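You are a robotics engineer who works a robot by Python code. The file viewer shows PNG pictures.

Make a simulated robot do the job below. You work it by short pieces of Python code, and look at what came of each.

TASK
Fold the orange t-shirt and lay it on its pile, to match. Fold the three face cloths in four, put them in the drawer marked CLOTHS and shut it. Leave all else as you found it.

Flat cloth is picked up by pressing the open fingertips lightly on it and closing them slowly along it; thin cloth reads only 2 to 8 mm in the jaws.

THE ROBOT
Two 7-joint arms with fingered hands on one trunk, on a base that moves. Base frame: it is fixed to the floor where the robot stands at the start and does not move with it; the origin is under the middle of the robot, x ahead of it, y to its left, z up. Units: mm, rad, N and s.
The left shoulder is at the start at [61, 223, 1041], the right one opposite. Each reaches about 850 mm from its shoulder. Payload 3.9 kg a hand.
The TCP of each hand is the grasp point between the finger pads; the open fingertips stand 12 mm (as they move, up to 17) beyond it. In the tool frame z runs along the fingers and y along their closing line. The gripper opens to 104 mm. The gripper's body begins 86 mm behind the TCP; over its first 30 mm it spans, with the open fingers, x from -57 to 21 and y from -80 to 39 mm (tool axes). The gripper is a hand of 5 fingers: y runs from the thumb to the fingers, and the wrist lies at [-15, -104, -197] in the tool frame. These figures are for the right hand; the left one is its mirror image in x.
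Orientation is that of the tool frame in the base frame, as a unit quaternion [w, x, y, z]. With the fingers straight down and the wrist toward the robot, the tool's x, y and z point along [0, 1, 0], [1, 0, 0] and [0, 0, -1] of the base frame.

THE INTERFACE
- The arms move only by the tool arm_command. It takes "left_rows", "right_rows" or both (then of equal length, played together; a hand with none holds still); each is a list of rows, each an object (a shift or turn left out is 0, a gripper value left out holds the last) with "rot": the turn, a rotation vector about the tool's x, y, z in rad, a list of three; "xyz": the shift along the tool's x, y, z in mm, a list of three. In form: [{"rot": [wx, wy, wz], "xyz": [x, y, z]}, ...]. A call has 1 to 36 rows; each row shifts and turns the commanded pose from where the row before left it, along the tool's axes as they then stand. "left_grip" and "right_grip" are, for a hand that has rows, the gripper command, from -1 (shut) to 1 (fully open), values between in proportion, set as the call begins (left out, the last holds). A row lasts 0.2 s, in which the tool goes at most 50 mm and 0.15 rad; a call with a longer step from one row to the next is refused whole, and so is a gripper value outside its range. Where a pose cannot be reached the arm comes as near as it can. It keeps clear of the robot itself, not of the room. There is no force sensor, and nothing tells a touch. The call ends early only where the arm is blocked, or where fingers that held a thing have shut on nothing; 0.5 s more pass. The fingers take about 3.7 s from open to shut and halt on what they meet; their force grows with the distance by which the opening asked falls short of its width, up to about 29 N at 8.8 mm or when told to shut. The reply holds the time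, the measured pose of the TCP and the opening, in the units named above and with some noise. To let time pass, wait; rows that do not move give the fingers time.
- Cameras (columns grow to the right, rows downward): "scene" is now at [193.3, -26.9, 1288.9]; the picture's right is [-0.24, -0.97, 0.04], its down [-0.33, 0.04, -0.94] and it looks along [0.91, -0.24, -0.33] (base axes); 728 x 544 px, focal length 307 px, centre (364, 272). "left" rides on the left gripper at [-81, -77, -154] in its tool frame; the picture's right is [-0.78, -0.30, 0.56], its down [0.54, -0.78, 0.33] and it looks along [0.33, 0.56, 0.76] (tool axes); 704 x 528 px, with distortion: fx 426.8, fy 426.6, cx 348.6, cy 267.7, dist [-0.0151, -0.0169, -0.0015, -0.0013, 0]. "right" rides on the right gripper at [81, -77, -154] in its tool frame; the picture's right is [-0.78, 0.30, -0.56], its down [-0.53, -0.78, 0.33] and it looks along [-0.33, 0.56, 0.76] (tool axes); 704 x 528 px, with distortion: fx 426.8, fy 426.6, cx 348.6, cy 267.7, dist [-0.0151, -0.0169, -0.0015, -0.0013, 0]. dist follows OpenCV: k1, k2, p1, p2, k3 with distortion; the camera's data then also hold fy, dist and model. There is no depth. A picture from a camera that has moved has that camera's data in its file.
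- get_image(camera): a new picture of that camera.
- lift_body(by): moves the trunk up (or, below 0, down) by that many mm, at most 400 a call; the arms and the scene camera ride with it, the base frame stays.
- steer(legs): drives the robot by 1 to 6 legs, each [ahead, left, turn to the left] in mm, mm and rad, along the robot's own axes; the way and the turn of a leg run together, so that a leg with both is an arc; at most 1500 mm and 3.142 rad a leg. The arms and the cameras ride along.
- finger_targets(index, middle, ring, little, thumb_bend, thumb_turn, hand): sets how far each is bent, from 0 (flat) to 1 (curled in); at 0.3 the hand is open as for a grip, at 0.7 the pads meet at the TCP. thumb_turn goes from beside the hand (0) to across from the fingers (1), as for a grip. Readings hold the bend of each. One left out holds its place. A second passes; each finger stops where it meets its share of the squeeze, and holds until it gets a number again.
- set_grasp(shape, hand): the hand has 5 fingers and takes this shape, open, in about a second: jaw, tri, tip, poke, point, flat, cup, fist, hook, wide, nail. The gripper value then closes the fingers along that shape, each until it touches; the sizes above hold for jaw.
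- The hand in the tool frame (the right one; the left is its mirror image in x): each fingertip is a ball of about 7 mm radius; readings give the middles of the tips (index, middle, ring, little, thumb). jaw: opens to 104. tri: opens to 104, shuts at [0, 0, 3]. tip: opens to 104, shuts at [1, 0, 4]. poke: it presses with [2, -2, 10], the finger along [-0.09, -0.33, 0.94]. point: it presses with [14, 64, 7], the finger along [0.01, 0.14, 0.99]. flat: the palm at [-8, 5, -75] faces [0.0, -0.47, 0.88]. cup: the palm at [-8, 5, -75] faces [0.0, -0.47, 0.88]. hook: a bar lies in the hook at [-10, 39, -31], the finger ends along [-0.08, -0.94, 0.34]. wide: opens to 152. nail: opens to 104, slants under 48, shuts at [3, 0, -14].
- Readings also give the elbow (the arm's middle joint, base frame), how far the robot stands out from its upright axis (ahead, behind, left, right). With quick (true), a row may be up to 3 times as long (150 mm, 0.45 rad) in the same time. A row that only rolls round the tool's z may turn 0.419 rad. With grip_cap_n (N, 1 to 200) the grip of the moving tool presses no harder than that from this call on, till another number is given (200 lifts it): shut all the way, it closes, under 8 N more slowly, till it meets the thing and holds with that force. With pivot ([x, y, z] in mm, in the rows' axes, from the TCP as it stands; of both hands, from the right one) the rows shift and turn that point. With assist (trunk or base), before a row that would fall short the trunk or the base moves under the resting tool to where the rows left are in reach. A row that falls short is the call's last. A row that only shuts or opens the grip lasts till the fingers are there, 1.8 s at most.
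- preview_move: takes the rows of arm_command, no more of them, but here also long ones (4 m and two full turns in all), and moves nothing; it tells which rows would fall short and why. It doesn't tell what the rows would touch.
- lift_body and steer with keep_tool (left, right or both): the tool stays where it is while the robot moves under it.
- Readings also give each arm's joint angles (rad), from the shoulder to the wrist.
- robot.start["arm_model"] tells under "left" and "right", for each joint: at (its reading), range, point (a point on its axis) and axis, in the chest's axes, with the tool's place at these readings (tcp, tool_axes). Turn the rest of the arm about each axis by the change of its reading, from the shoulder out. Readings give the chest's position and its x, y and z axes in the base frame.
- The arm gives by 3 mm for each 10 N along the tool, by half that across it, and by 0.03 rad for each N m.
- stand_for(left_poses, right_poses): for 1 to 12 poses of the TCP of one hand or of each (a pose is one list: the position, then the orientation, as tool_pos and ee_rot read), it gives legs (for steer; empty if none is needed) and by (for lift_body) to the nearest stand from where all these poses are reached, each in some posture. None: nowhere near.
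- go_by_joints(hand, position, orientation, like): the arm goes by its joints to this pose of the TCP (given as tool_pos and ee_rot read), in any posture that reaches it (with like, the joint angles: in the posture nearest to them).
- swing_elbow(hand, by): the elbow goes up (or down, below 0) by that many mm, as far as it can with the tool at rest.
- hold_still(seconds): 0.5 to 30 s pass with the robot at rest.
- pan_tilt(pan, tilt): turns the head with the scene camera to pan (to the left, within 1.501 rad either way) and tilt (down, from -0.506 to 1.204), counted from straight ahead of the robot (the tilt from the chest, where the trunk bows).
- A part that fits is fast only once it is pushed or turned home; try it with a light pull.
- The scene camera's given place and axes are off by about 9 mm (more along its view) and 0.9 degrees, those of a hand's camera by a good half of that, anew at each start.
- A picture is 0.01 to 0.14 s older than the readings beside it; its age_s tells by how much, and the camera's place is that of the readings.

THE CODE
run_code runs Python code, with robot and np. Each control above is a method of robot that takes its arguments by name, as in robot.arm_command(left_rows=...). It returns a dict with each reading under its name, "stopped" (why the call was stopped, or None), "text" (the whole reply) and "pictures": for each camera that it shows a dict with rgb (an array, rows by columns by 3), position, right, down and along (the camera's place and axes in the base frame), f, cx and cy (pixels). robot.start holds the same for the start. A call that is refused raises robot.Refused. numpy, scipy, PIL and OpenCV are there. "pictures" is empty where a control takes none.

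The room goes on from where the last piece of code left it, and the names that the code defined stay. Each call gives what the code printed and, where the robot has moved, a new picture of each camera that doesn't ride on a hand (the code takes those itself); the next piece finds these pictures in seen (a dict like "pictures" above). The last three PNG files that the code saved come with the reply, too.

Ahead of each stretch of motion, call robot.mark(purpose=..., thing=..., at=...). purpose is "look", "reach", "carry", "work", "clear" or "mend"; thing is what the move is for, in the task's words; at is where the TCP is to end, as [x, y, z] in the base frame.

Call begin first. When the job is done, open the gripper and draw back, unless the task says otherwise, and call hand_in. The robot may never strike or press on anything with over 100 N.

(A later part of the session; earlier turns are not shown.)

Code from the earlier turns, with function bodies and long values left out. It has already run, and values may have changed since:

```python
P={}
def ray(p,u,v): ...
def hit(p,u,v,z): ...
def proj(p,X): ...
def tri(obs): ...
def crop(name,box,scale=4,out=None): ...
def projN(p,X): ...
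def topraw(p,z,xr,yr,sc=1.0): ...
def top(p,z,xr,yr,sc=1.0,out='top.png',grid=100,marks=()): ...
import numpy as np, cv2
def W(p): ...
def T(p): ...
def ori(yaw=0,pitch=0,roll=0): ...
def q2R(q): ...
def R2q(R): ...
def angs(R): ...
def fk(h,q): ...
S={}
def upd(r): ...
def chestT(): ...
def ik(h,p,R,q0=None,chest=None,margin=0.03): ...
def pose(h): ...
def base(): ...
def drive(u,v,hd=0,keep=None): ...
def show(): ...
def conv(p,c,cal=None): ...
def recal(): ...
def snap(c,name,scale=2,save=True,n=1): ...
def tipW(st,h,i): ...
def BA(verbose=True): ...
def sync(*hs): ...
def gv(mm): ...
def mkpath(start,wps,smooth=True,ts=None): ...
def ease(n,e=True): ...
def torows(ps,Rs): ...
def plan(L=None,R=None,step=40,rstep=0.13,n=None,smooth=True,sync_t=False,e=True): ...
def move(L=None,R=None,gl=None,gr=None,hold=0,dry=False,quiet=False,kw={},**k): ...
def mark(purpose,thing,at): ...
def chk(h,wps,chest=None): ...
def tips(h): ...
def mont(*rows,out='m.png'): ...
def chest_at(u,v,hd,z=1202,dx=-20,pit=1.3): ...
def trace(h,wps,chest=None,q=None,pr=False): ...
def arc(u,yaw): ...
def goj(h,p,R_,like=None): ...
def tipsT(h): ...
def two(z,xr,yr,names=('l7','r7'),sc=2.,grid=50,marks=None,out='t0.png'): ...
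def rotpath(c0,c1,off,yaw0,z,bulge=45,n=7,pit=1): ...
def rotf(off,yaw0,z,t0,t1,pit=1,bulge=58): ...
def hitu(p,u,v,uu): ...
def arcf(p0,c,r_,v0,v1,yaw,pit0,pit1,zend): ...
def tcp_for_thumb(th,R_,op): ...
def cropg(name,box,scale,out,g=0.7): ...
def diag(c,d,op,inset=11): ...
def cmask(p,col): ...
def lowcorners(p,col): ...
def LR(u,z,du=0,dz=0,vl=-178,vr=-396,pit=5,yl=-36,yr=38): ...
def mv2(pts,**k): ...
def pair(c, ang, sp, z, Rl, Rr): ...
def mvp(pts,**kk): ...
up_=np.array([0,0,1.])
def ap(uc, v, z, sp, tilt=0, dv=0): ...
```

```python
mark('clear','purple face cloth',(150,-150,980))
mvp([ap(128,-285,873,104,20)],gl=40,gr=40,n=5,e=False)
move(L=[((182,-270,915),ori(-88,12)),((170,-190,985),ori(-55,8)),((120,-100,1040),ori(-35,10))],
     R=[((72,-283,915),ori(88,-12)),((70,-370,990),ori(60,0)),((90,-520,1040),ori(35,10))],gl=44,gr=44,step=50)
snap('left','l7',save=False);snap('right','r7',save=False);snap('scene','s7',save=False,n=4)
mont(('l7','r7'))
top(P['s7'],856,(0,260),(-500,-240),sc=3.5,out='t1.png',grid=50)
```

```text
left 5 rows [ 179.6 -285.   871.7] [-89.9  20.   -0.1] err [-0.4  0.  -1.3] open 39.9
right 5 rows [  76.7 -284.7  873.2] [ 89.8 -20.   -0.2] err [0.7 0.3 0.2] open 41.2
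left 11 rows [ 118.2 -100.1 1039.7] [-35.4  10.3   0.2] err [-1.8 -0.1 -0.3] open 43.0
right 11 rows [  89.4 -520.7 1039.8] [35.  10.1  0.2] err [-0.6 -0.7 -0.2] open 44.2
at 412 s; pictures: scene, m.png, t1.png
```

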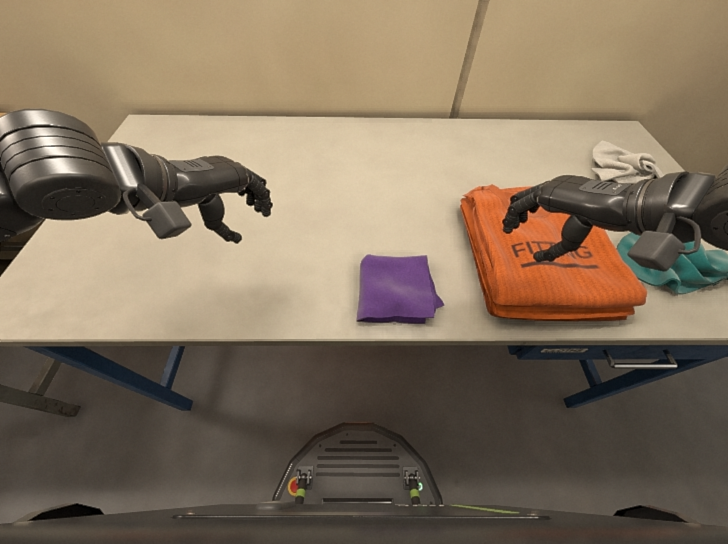

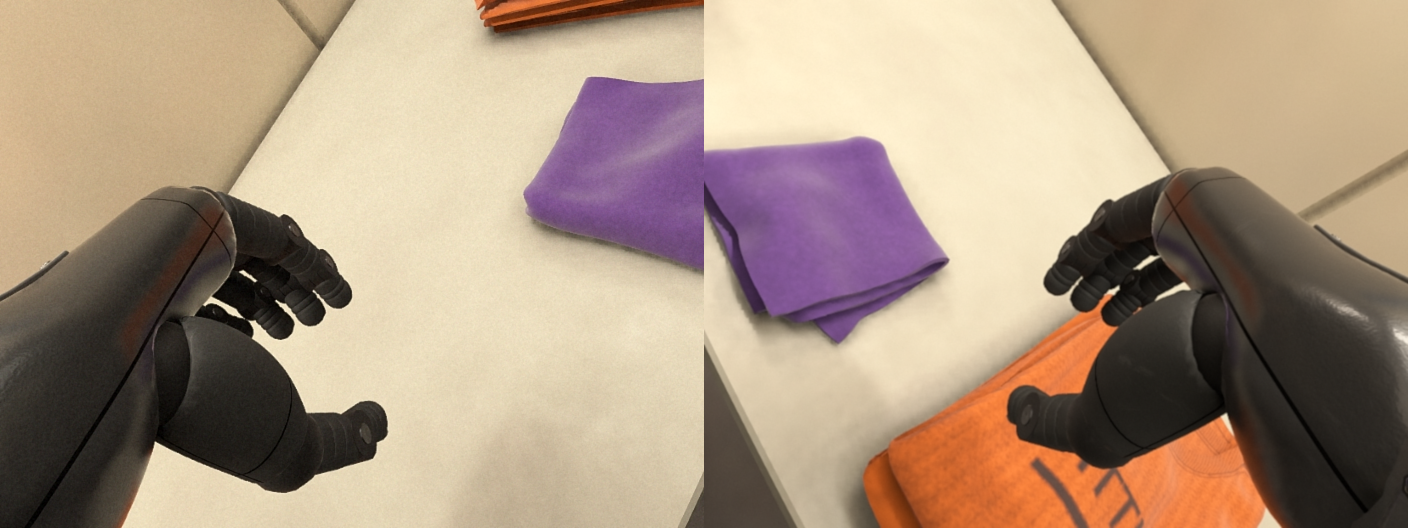

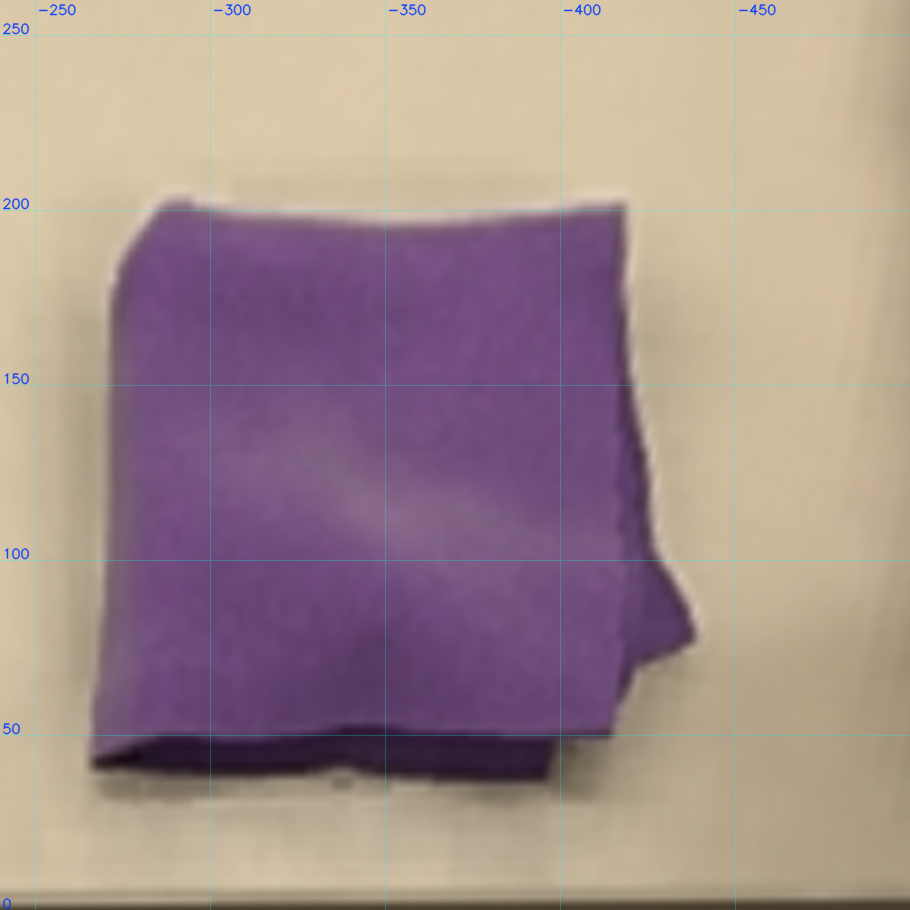

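```python
print([k_ for k_ in S.keys()])
for k_ in S:
    if 'stand' in k_ or 'out' in k_ or 'extent' in k_: print(k_,S[k_])
print(hit(P['s7'],566,407,0),hit(P['s7'],618,388,0),hit(P['s7'],190,411,0))
crop('s7',(480,120,728,430),4,'c1.png')
```

```text
['stopped', 'text', 'time_s', 'left_tool_pos', 'left_ee_rot', 'left_opening', 'left_shape', 'left_bend', 'left_fingertips', 'left_joint angles', 'left_elbow', 'right_tool_pos', 'right_ee_rot', 'right_opening', 'right_shape', 'right_bend', 'right_fingertips', 'right_joint angles', 'right_elbow', 'trunk travel left (down, up)', 'robot x, y, heading', 'stands out', 'chest position', 'chest axes', 'head pan, tilt', "left joints allow a turn about the tool's z of", "right joints allow a turn about the tool's z of"]
stands out [480.0, 360.0, 590.0, 620.0]
left joints allow a turn about the tool's z of [3.665, -2.094]
right joints allow a turn about the tool's z of [2.269, -3.491]
[   52.7 -1158.4     0. ] [  131.8 -1420.9     0. ] [ 33.  427.4   0. ]
at 412 s; pictures: c1.png
```

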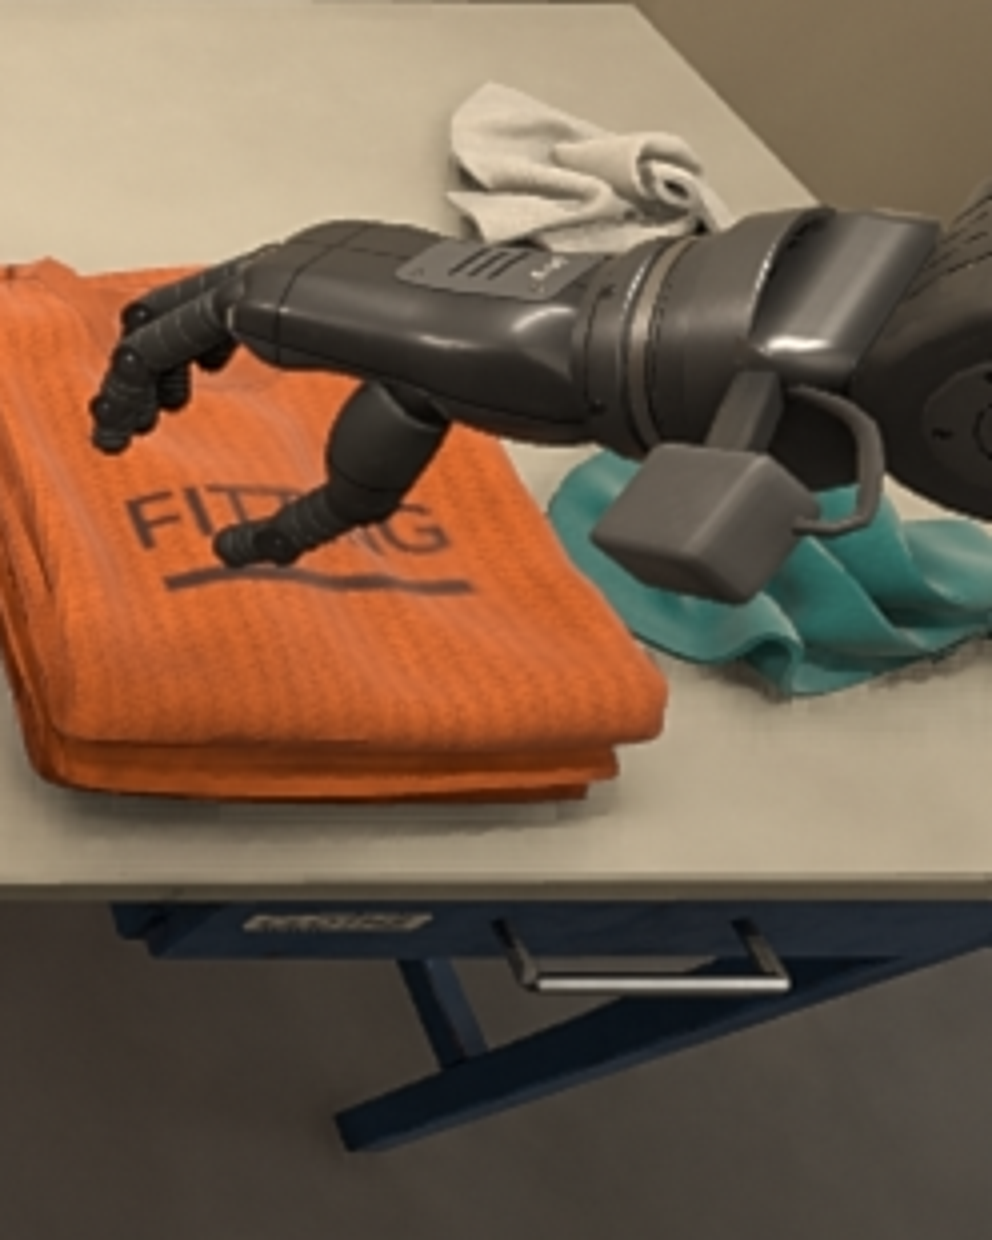

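```python
for k_,p in P.items():
    try: print(k_,np.round(T(np.array(p['position']))) if 'position' in p else p.keys(), np.round(p['along'],2))
    except Exception as e: print(k_,type(p),e)
from PIL import Image
Image.fromarray(robot.start['pictures']['scene']['rgb']).resize((1456,1088)).save('c1.png')
```

```text
s0 [-1313.   -69.  1293.] [ 0.9 -0.1 -0.3]
l0 [-1027.    78.  1123.] [ 0.5  0.4 -0.8]
r0 [-1102.  -216.  1106.] [ 0.6 -0.3 -0.8]
s1 [-1391.    35.  1287.] [ 0.4  0.8 -0.4]
s2 [-1351.  -154.  1287.] [ 0.5 -0.8 -0.4]
s3 [-1371.   -56.  1203.] [ 0.2  0.  -1. ]
s4 [-991.  -76. 1409.] [ 0.7 -0.  -0.7]
l4 [-589.   21. 1123.] [ 0.6  0.3 -0.8]
r4 [-698. -262. 1106.] [ 0.6 -0.3 -0.8]
l5 [-796.   79. 1058.] [ 0.6  0.3 -0.8]
r5 [-626. -237. 1058.] [ 0.6 -0.3 -0.8]
s5 [-992.  -75. 1410.] [ 0.7 -0.  -0.7]
l6 [-799.   78. 1004.] [ 0.6  0.3 -0.8]
r6 [-632. -237. 1005.] [ 0.6 -0.3 -0.8]
s6 [-993.  -74. 1409.] [ 0.7 -0.  -0.7]
l7 [-757. -111. 1176.] [ 0.8 -0.1 -0.7]
r7 [-736. -518. 1175.] [ 0.7  0.1 -0.7]
s7 [-938. -295. 1390.] [ 0.6 -0.  -0.8]
l8 [-585. -156. 1006.] [ 0.3 -0.6 -0.7]
r8 [-647. -344. 1006.] [ 0.3  0.6 -0.7]
s8 [-991.  -74. 1409.] [ 0.7 -0.  -0.7]
s9 [-937. -292. 1391.] [ 0.6 -0.  -0.8]
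l9 [-724.  -34. 1106.] [ 0.7 -0.1 -0.7]
r9 [-762. -226. 1039.] [ 0.3 -0.3 -0.9]
s10 [-940. -695. 1391.] [ 0.6 -0.  -0.8]
s11 [-868. -685. 1391.] [ 0.6 -0.  -0.8]
s12 [-937. -292. 1391.] [ 0.6 -0.  -0.8]
at 412 s; pictures: c1.png
```

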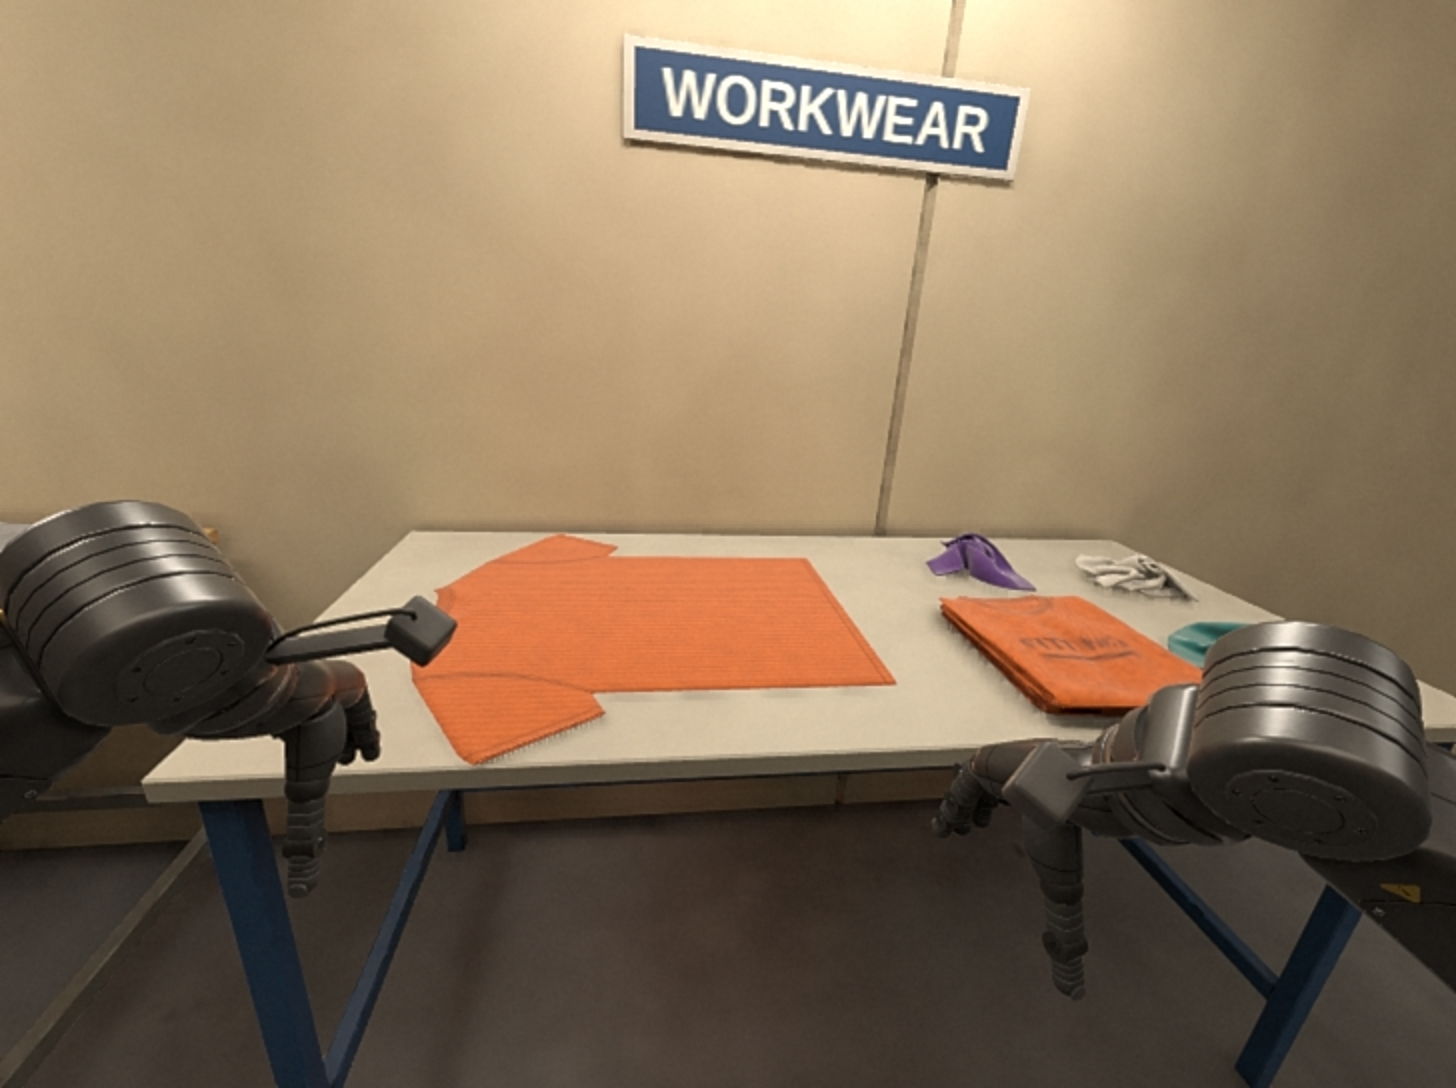

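```python
crop('s2',(0,0,728,544),1.6,'c1.png')
crop('s11',(300,80,728,400),3,'c2.png')
```

```text
at 412 s; pictures: c1.png, c2.png
```

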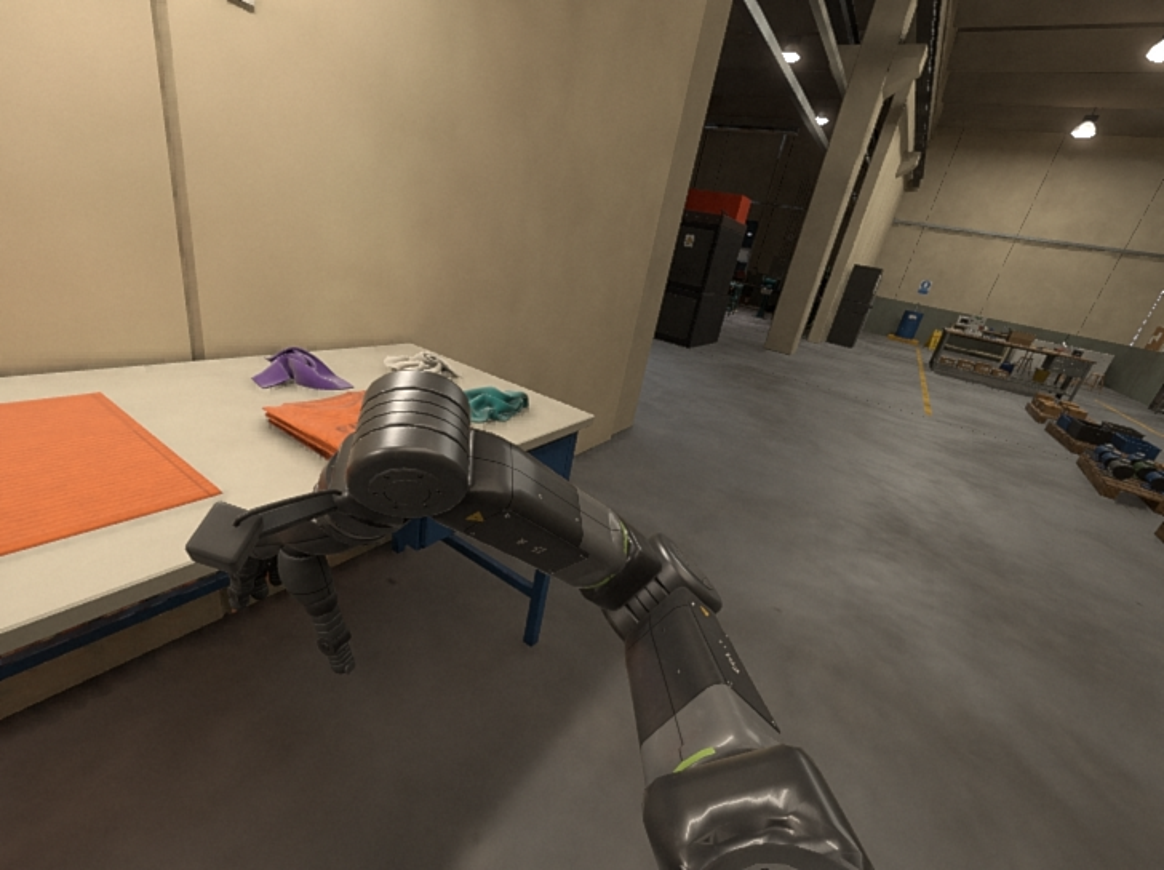

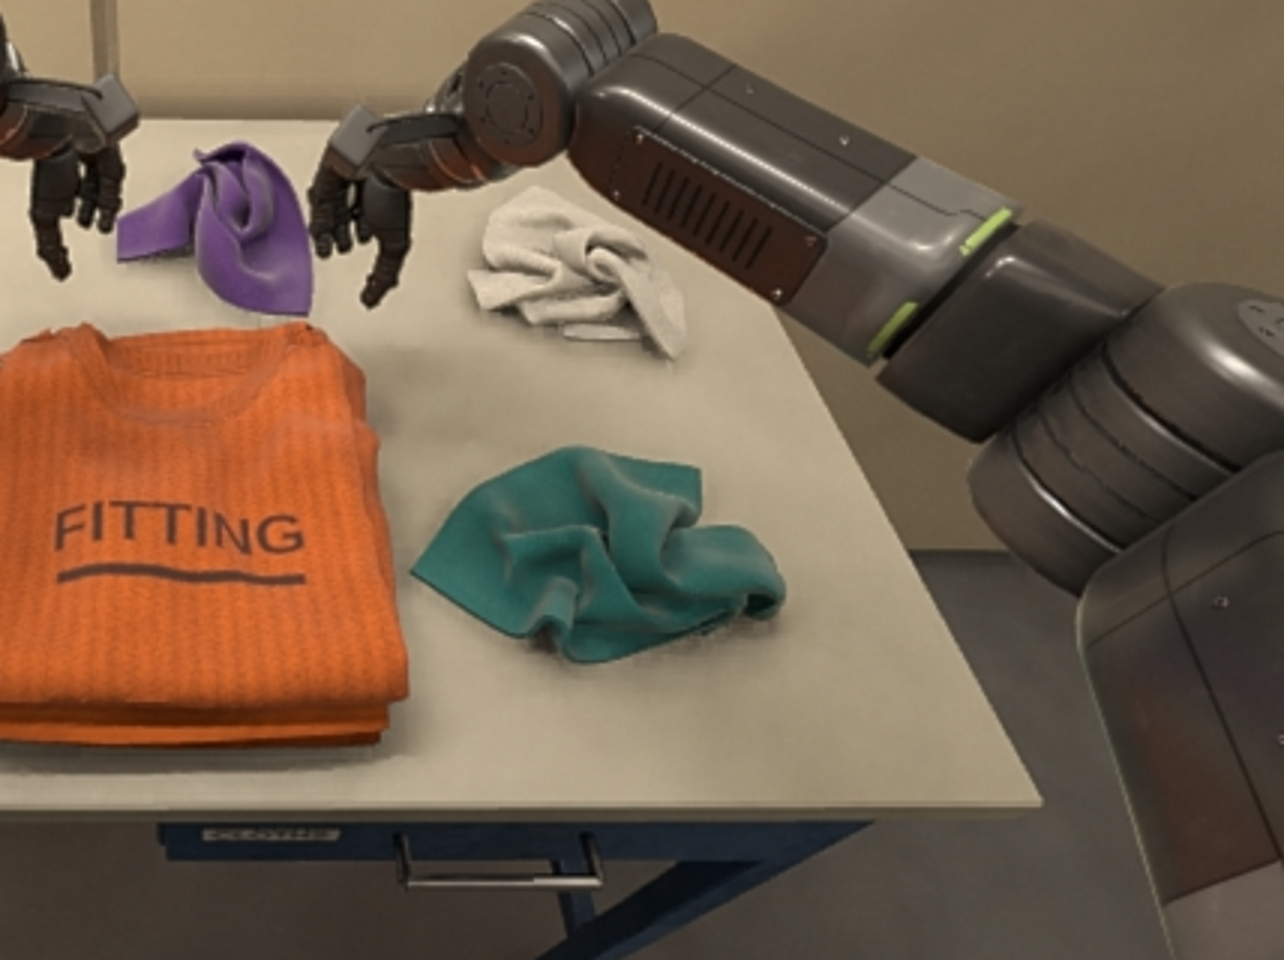

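```python
mark('reach','teal face cloth',(160,-780,1040))
drive(-265,-940,0)
show()
snap('left','l7',save=False,n=2);snap('right','r7',save=False,n=2);snap('scene','s7',save=False,n=4)
mont(('l7','r7'))
top(P['s7'],848,(60,720),(-1200,-760),sc=2.0,out='t1.png',grid=50)
```

```text
base [-275.4 -934.    -1.4] None
left [ 146.8 -771.9 1039.5] [-36.1  10.1   0.2] open 43.0 q [1.39, 1.19, -1.28, 2.28, 1.16, -0.97, 0.58] elb [-108.6 -419.6 1179. ]
right [  109.3 -1192.6  1039.4] [33.9 10.1  0.2] open 44.2 q [1.28, 1.47, -1.18, 2.3, 1.39, -0.84, 0.28] elb [ -219.8 -1484.8  1193. ]
base [-275.4 -934.    -1.4] chest [-299.1 -936.1 1201.6] pitch 1.3 trunk [-316.0, 75.0] t 416.0 None
at 416 s; pictures: scene, m.png, t1.png
```

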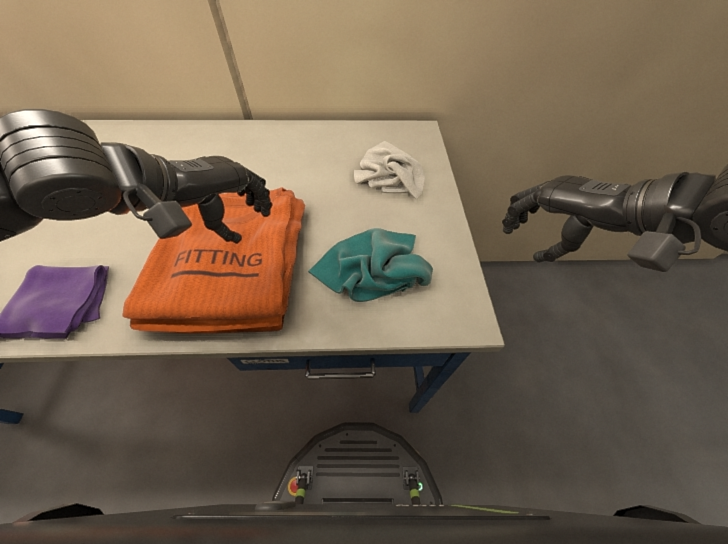

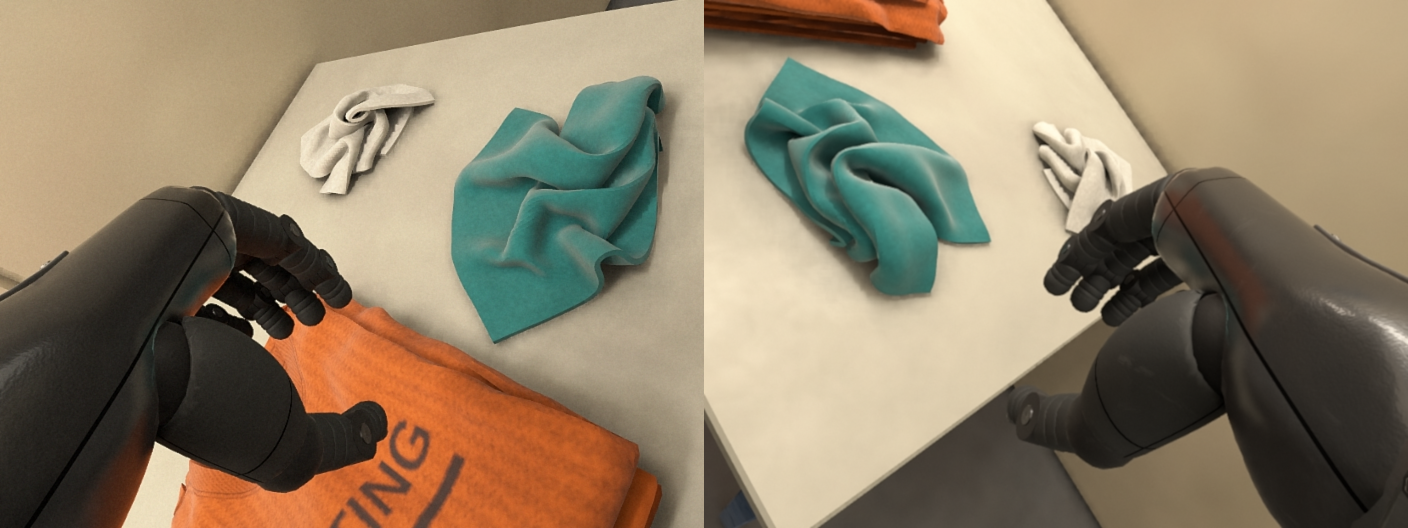

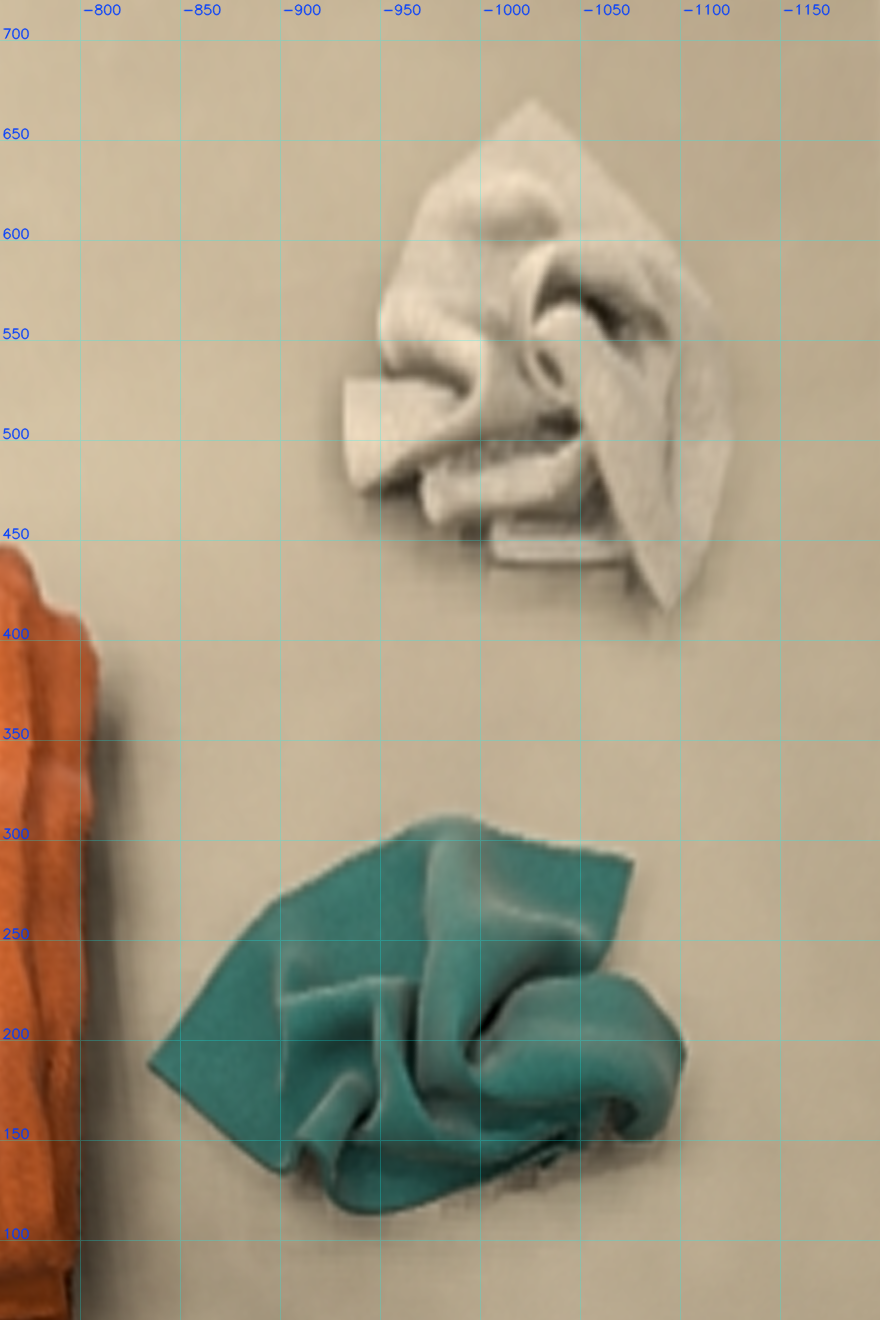

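```python
k1=tri([(P['l7'],494,343),(P['r7'],789-704,58)]);k2=tri([(P['l7'],515,107),(P['r7'],990-704,241)]);print(k1,k2)
print(hit(P['l7'],494,343,845),hit(P['r7'],990-704,241,845))
Rl=ori(-78,1.5);Rr=ori(104,1.5)
pl=tcp_for_thumb(np.array([186.5,-846,851.]),Rl,42);pr=tcp_for_thumb(np.array([281,-1066,851.]),Rr,42)
pl[2]=pr[2]=851.3;print(pl,pr)
aL=[((175,-850,975),ori(-62,4)),(pl+up_*60+[0,-6,0],Rl),(pl+up_*24,Rl)]
aR=[((230,-1110,985),ori(78,4)),(pr+up_*60,Rr),(pr+up_*24,Rr)]
chk('left',aL);chk('right',aR)
r=move(L=aL,R=aR,dry=True)
```

```text
(array([ 189.1, -834. ,  845.4]), [0.7026861589733967, 0.7026861589733936]) (array([  289.3, -1077.7,   847.2]), [1.3846407102638105, 1.3846407102639235])
[ 188.5 -834.   845. ] [  289.5 -1077.2   845. ]
[ 192.3 -873.3  851.3] [  274.2 -1038.9   851.3]
left [ 175 -850  975] [-62.   4.   0.] e 0.0 0.000 [1.32, 0.86, -1.35, 1.93, 1.42, -0.93, -0.01]
left [ 192.3 -879.3  911.3] [-78.    1.5  -0. ] e 0.0 0.000 [1.23, 0.68, -1.36, 1.66, 1.58, -0.96, -0.47]
left [ 192.3 -873.3  875.3] [-78.    1.5  -0. ] e 0.0 0.000 [1.17, 0.68, -1.38, 1.63, 1.56, -0.9, -0.53]
right [  230 -1110   985] [78.  4.  0.] e 0.0 0.000 [1.27, 0.79, -1.16, 1.48, 1.83, -1.21, -0.81]
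right [  274.2 -1038.9   911.3] [104.    1.5   0. ] e 0.0 0.000 [1.29, 0.33, -1.22, 0.86, 1.85, -1.44, -1.41]
right [  274.2 -1038.9   875.3] [104.    1.5   0. ] e 0.0 0.000 [1.24, 0.31, -1.23, 0.79, 1.84, -1.41, -1.48]
42 rows; left hand would fall short: row 19, 20, 21, 22, 23, 24, 25, 26, 27, 28, 29, 30, 31, 32, 33, 34, 35, 36 (row 19: joint 2 at its end (1 is at the shoulder); short by 3.0 mm and 0.0 rad; no clear posture reaches the last pose from here; it does with the base 0.0 mm ahead and -300.0 to the left; with assist the robot looks for a place from which the rows are in reach)
right hand would fall short: row 13, 14, 15, 16, 17, 18, 19, 20, 21, 22, 23, 24, 25, 26, 27, 28, 29, 30, 31, 32, 33, 34, 35, 36 (row 13: the arm is stretched; short by 3.0 mm and 0.0 rad; no clear posture reaches the last pose from here; it does with the base 212.0 mm ahead and -212.0 to the left and the trunk moved by -150.0; with assist the robot looks for a place from which the rows are in reach)
left fingertips at the last pose, as now bent (base frame): [[762.0, -1663.0, 967.0], [778.0, -1658.0, 967.0], [794.0, -1653.0, 971.0], [808.0, -1650.0, 983.0], [750.0, -1605.0, 964.0]]
right fingertips at the last pose, as now bent (base frame): [[809.0, -1824.0, 947.0], [826.0, -1826.0, 947.0], [841.0, -1828.0, 951.0], [856.0, -1827.0, 963.0], [809.0, -1884.0, 945.0]]
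at 416 s; pictures: scene
```

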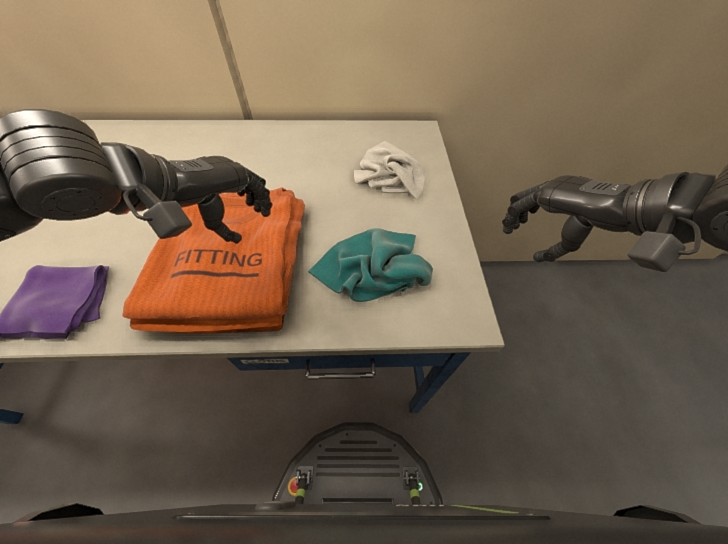

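```python
sync()
_drive=drive
def drive(*a,**kw_):
    r=_drive(*a,**kw_); sync(); return r
r=move(L=aL,R=aR,dry=True)
assert 'every row is in reach' in (r['text'] if isinstance(r,dict) else 'every row is in reach')
mark('reach','teal face cloth: two corners',pl)
move(L=aL,R=aR,gl=42,gr=42,step=35)
snap('left','l7',save=False);snap('right','r7',save=False)
mont(('l7','r7'))
two(846,(120,330),(-1110,-790),sc=2.1)
```

```text
13 rows; every row is in reach
left fingertips at the last pose, as now bent (base frame): [[836.0, -1011.0, 872.0], [853.0, -1010.0, 872.0], [870.0, -1008.0, 876.0], [884.0, -1009.0, 888.0], [837.0, -952.0, 872.0]]
right fingertips at the last pose, as now bent (base frame): [[892.0, -1128.0, 872.0], [909.0, -1126.0, 872.0], [924.0, -1124.0, 876.0], [939.0, -1120.0, 888.0], [905.0, -1186.0, 871.0]]
left 13 rows [ 192.6 -873.2  875.7] [-77.9   1.5  -0.2] err [0.3 0.1 0.4] open 42.1
right 13 rows [  275.7 -1038.1   875.1] [103.7   1.3   0.2] err [ 1.4  0.8 -0.2] open 43.0
at 420 s; pictures: scene, m.png, t0.png
```

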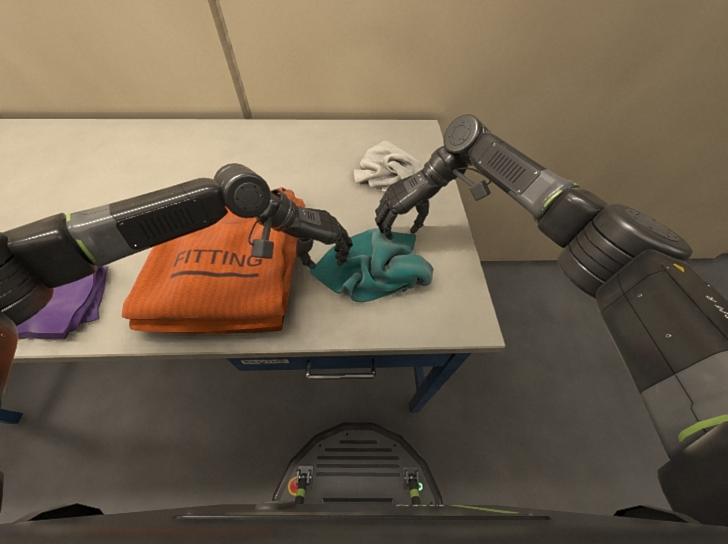

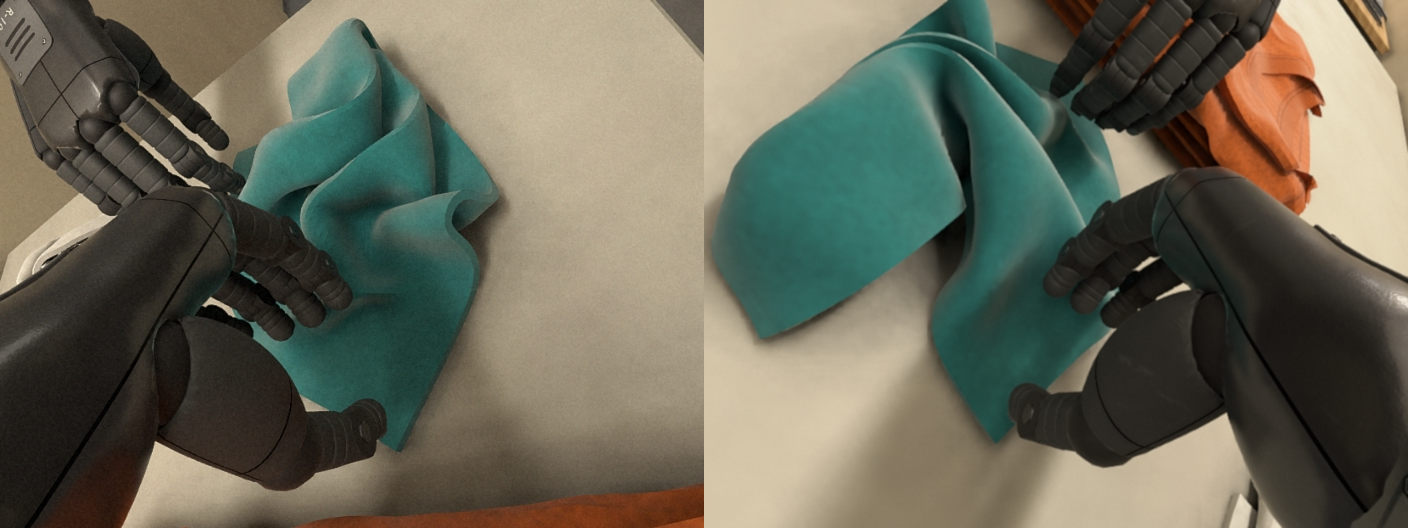

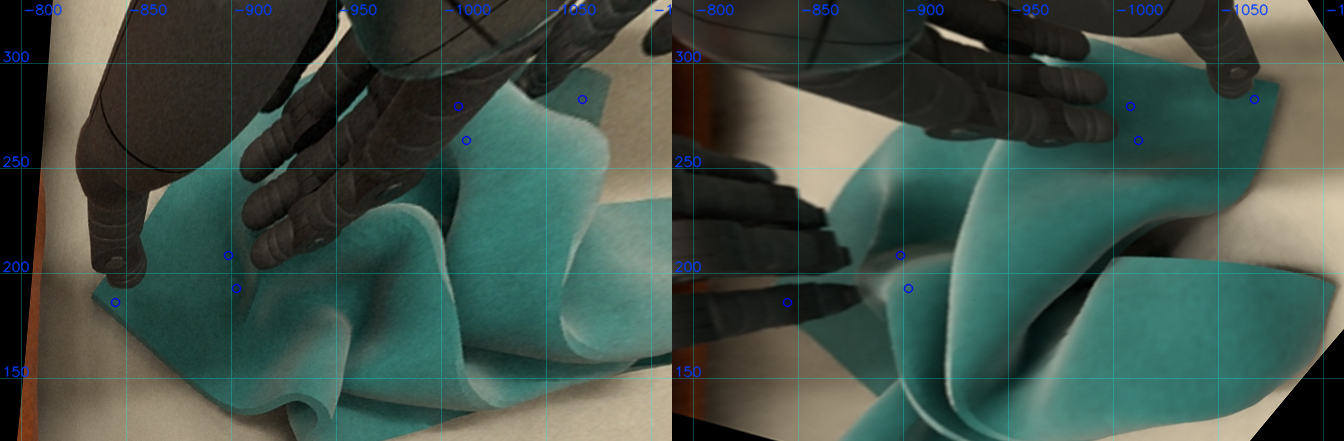

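```python
pl=tcp_for_thumb(np.array([188.5,-844.5,851.]),Rl,37);pl[2]=851.0
pr=pr+[-3,0,-0.3]
Rl=ori(-78,2);Rr=ori(104,2)
move(L=[(pl+up_*10,Rl),(pl,Rl)],R=[(pr+up_*10,Rr),(pr,Rr)],gl=37,n=3)
dr=np.array([np.cos(np.radians(104)),np.sin(np.radians(104)),0])
move(L=[(pl,Rl)],R=[(pr+dr*6,Rr)],gl=0,gr=0,n=7,e=False,hold=3)
mark('carry','teal face cloth',(200,-835,1165))
move(L=[(pl+[2,-2,50],ori(-82,4))],R=[(pr+dr*6+[-3,-2,50],ori(104,4))],step=20)
snap('left','l7',save=False);snap('right','r7',save=False)
mont(('l7','r7'))
```

```text
left 3 rows [ 194.  -869.7  854.3] [-77.8   2.1  -0.2] err [ 0.3 -0.4  3.3] open 37.6
right 3 rows [  272.6 -1038.3   854.3] [103.7   1.7   0. ] err [1.3 0.6 3.3] open 43.4
left 10 rows [ 194.7 -870.4  854.6] [-77.9   2.3  -0.1] err [ 1.  -1.1  3.6] open 0.0
right 10 rows [  271.9 -1032.6   855. ] [103.7   1.8  -0.1] err [2.1 0.5 4. ] open 0.0
left 3 rows [ 196.6 -871.1  901.7] [-81.9   4.1  -0.2] err [0.9 0.2 0.7] open 0.0
right 3 rows [  268.  -1034.7   901.3] [103.7   3.9   0.2] err [1.2 0.4 0.3] open 0.0
at 427 s; pictures: scene, m.png
```

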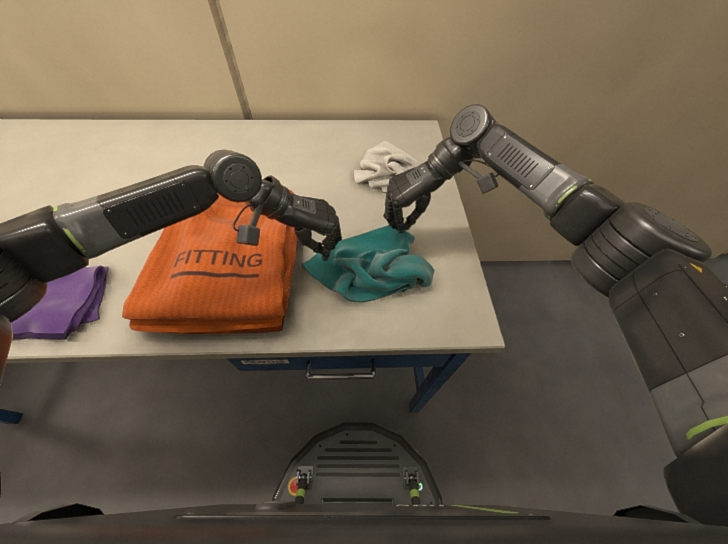

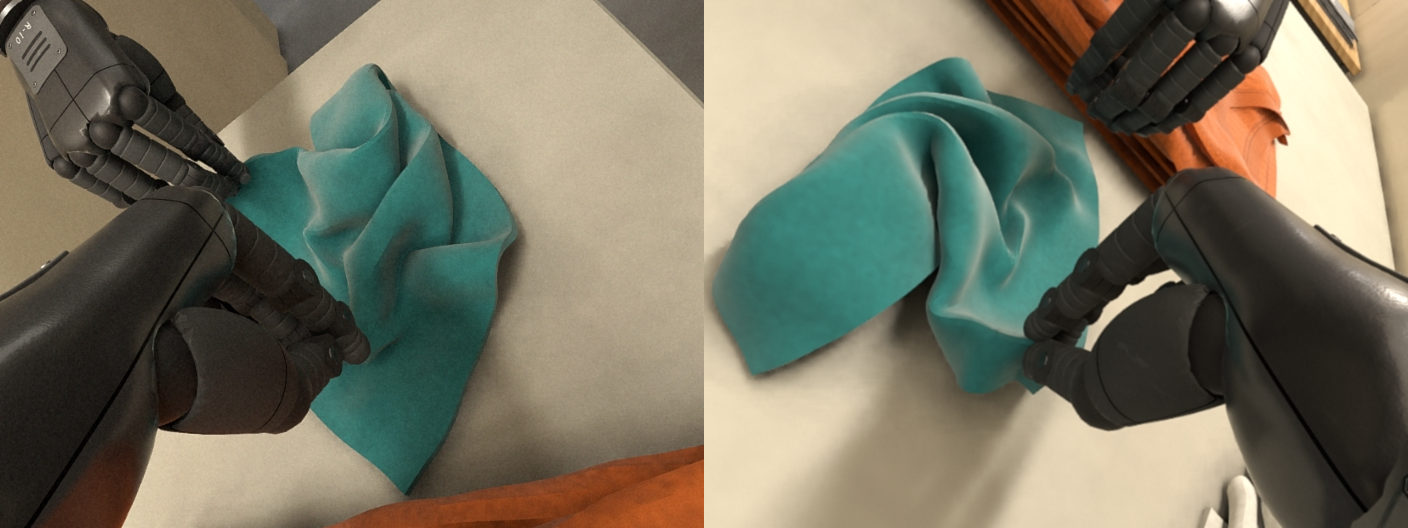

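```python
mark('mend','teal face cloth: left corner',(200,-900,852))
move(L=[((196,-880,905),ori(-80,4))],R=[((272,-1105,893),ori(102,4))],gl=46,n=6)
snap('left','l7',save=False);snap('right','r7',save=False);snap('scene','s7',save=False,n=2)
mont(('l7','r7'))
two(846,(120,330),(-1110,-790),sc=2.1)
```

```text
left 6 rows [ 196.2 -880.2  905.5] [-80.2   4.1  -0.1] err [ 0.2 -0.2  0.5] open 47.1
right 6 rows [  273.  -1104.3   892.8] [102.1   4.    0.4] err [ 1.   0.7 -0.2] open 0.0
at 430 s; pictures: scene, m.png, t0.png
```

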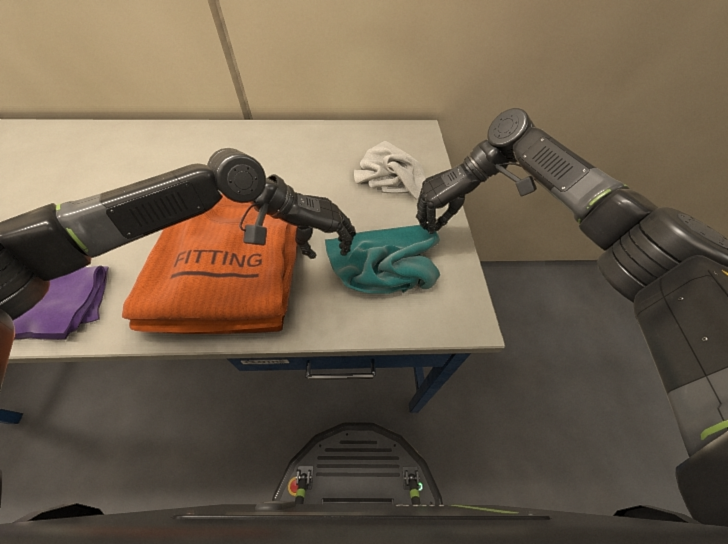

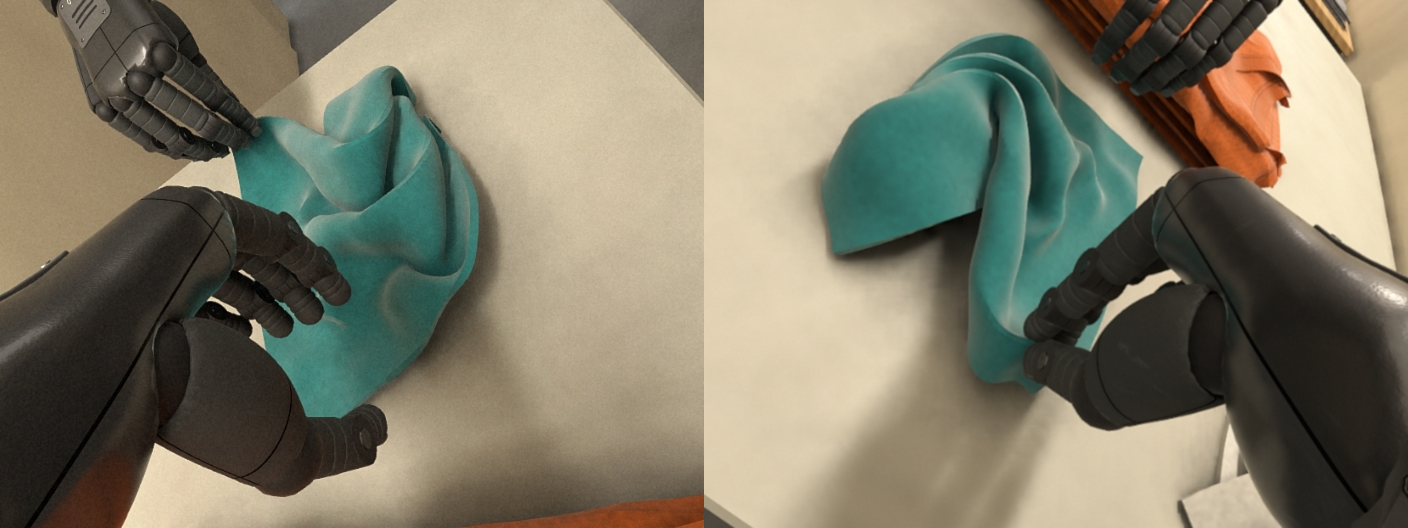

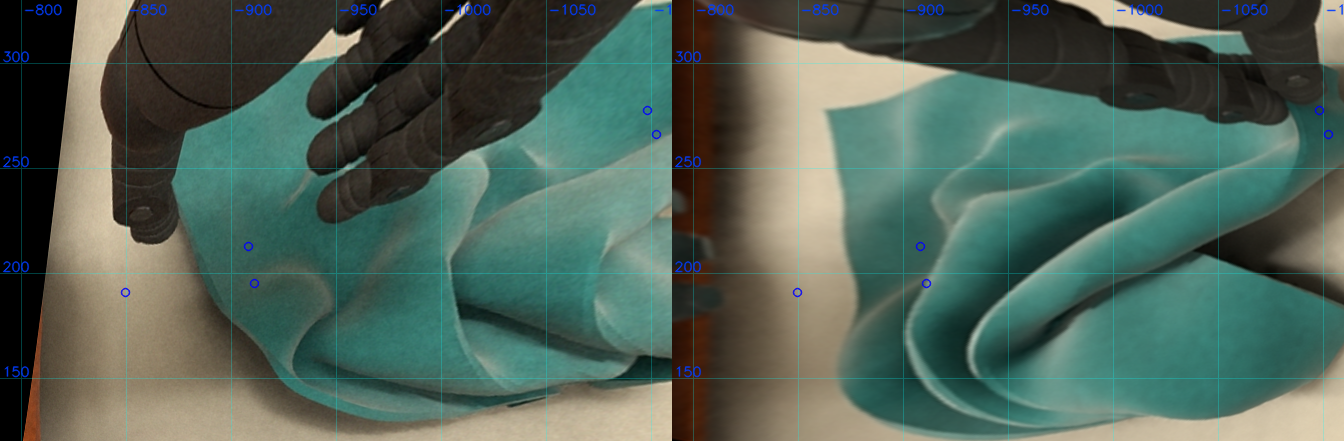

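```python
print(tri([(P['r7'],1142-704,157),(P['s7'],325,239)]))
Rl=ori(-92,3.5)
pl=tcp_for_thumb(np.array([269,-873,851.]),Rl,44);pl[2]=851.2;print(pl)
move(L=[((250,-895,895),ori(-88,4)),(pl+up_*22,Rl)],R=[((272,-1103,885),ori(102,4)),((272,-1100,875),ori(102,4))],gl=44,step=25)
snap('left','l7',save=False);snap('right','r7',save=False)
two(846,(180,330),(-1000,-820),sc=3.5)
print(tipsT('left'))
```

```text
(array([ 277.9, -865.8,  847.4]), [0.8818476539059416, 0.8818476539059049])
[ 268.  -901.7  851.2]
left 5 rows [ 268.5 -902.5  873.2] [-91.9   3.5  -0.2] err [ 0.5 -0.7  0. ] open 44.5
right 5 rows [  272.9 -1099.5   874.7] [102.2   4.    0.3] err [ 0.9  0.5 -0.3] open 0.0
[[ 261.4 -931.9  871.1]
 [ 278.3 -932.6  870.8]
 [ 295.  -934.4  875.7]
 [ 309.5 -934.8  887.4]
 [ 269.4 -872.7  868.4]]
at 435 s; pictures: scene, t0.png
```

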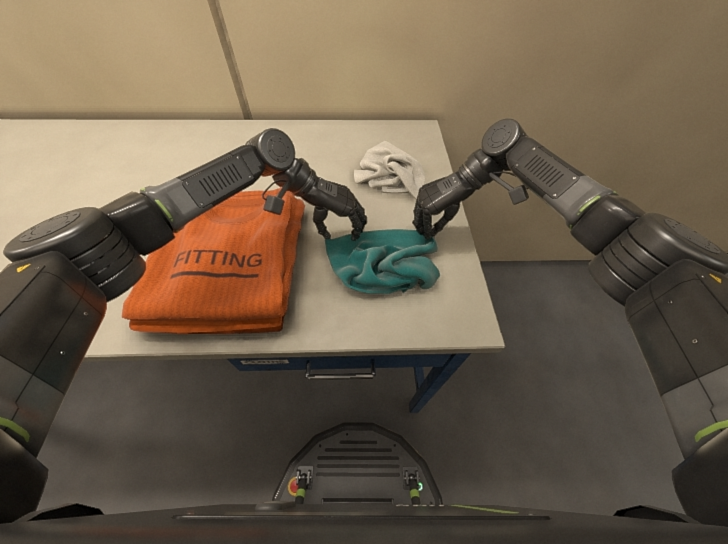

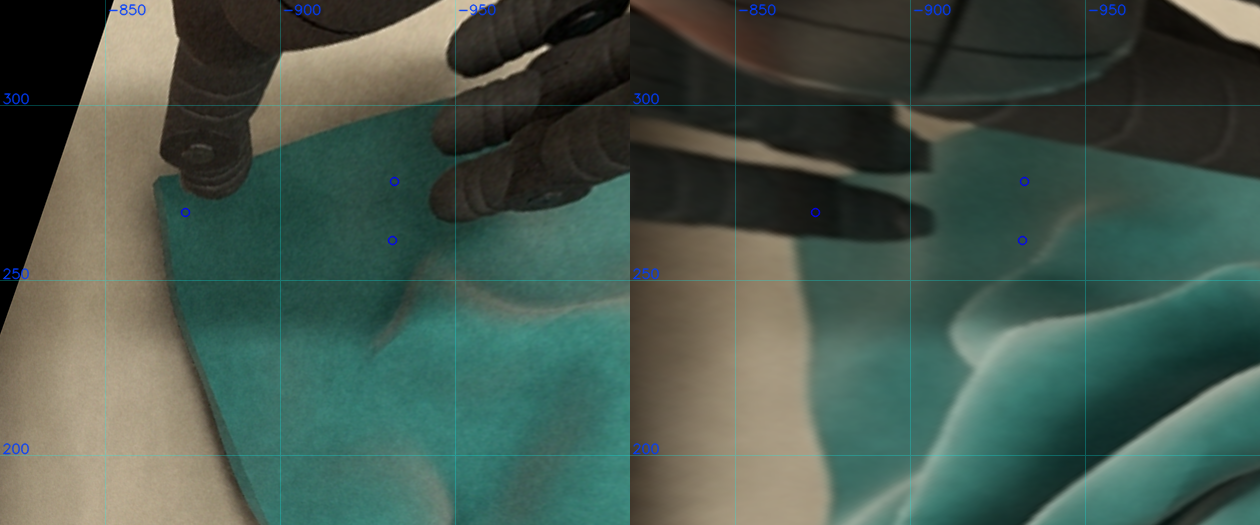

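```python
Rl=ori(-92,2.6);pl=pl+[0,-1.5,-0.7]
move(L=[(pl,Rl)],step=12)
move(L=[(pl+[-0.5,-16,0],Rl)],gl=0,n=7,e=False,hold=3)
move(L=[((262,-905,905),ori(-94,4))],R=[((268,-1095,905),ori(102,4))],step=20)
snap('left','l7',save=False);snap('right','r7',save=False)
mont(('l7','r7'))
```

```text
left 2 rows [ 268.3 -904.5  854.7] [-91.9   2.5   0.2] err [ 0.3 -1.3  4.2] open 44.7
left 10 rows [ 268.7 -920.8  854.9] [-91.9   2.5   0.3] err [ 1.2 -1.5  4.4] open 0.0
left 3 rows [ 262.6 -905.2  905.9] [-94.    4.3   0.1] err [ 0.6 -0.2  0.9] open 0.0
right 3 rows [  268.9 -1094.7   904.7] [102.2   3.9   0.3] err [ 0.9  0.3 -0.3] open 0.0
at 440 s; pictures: scene, m.png
```

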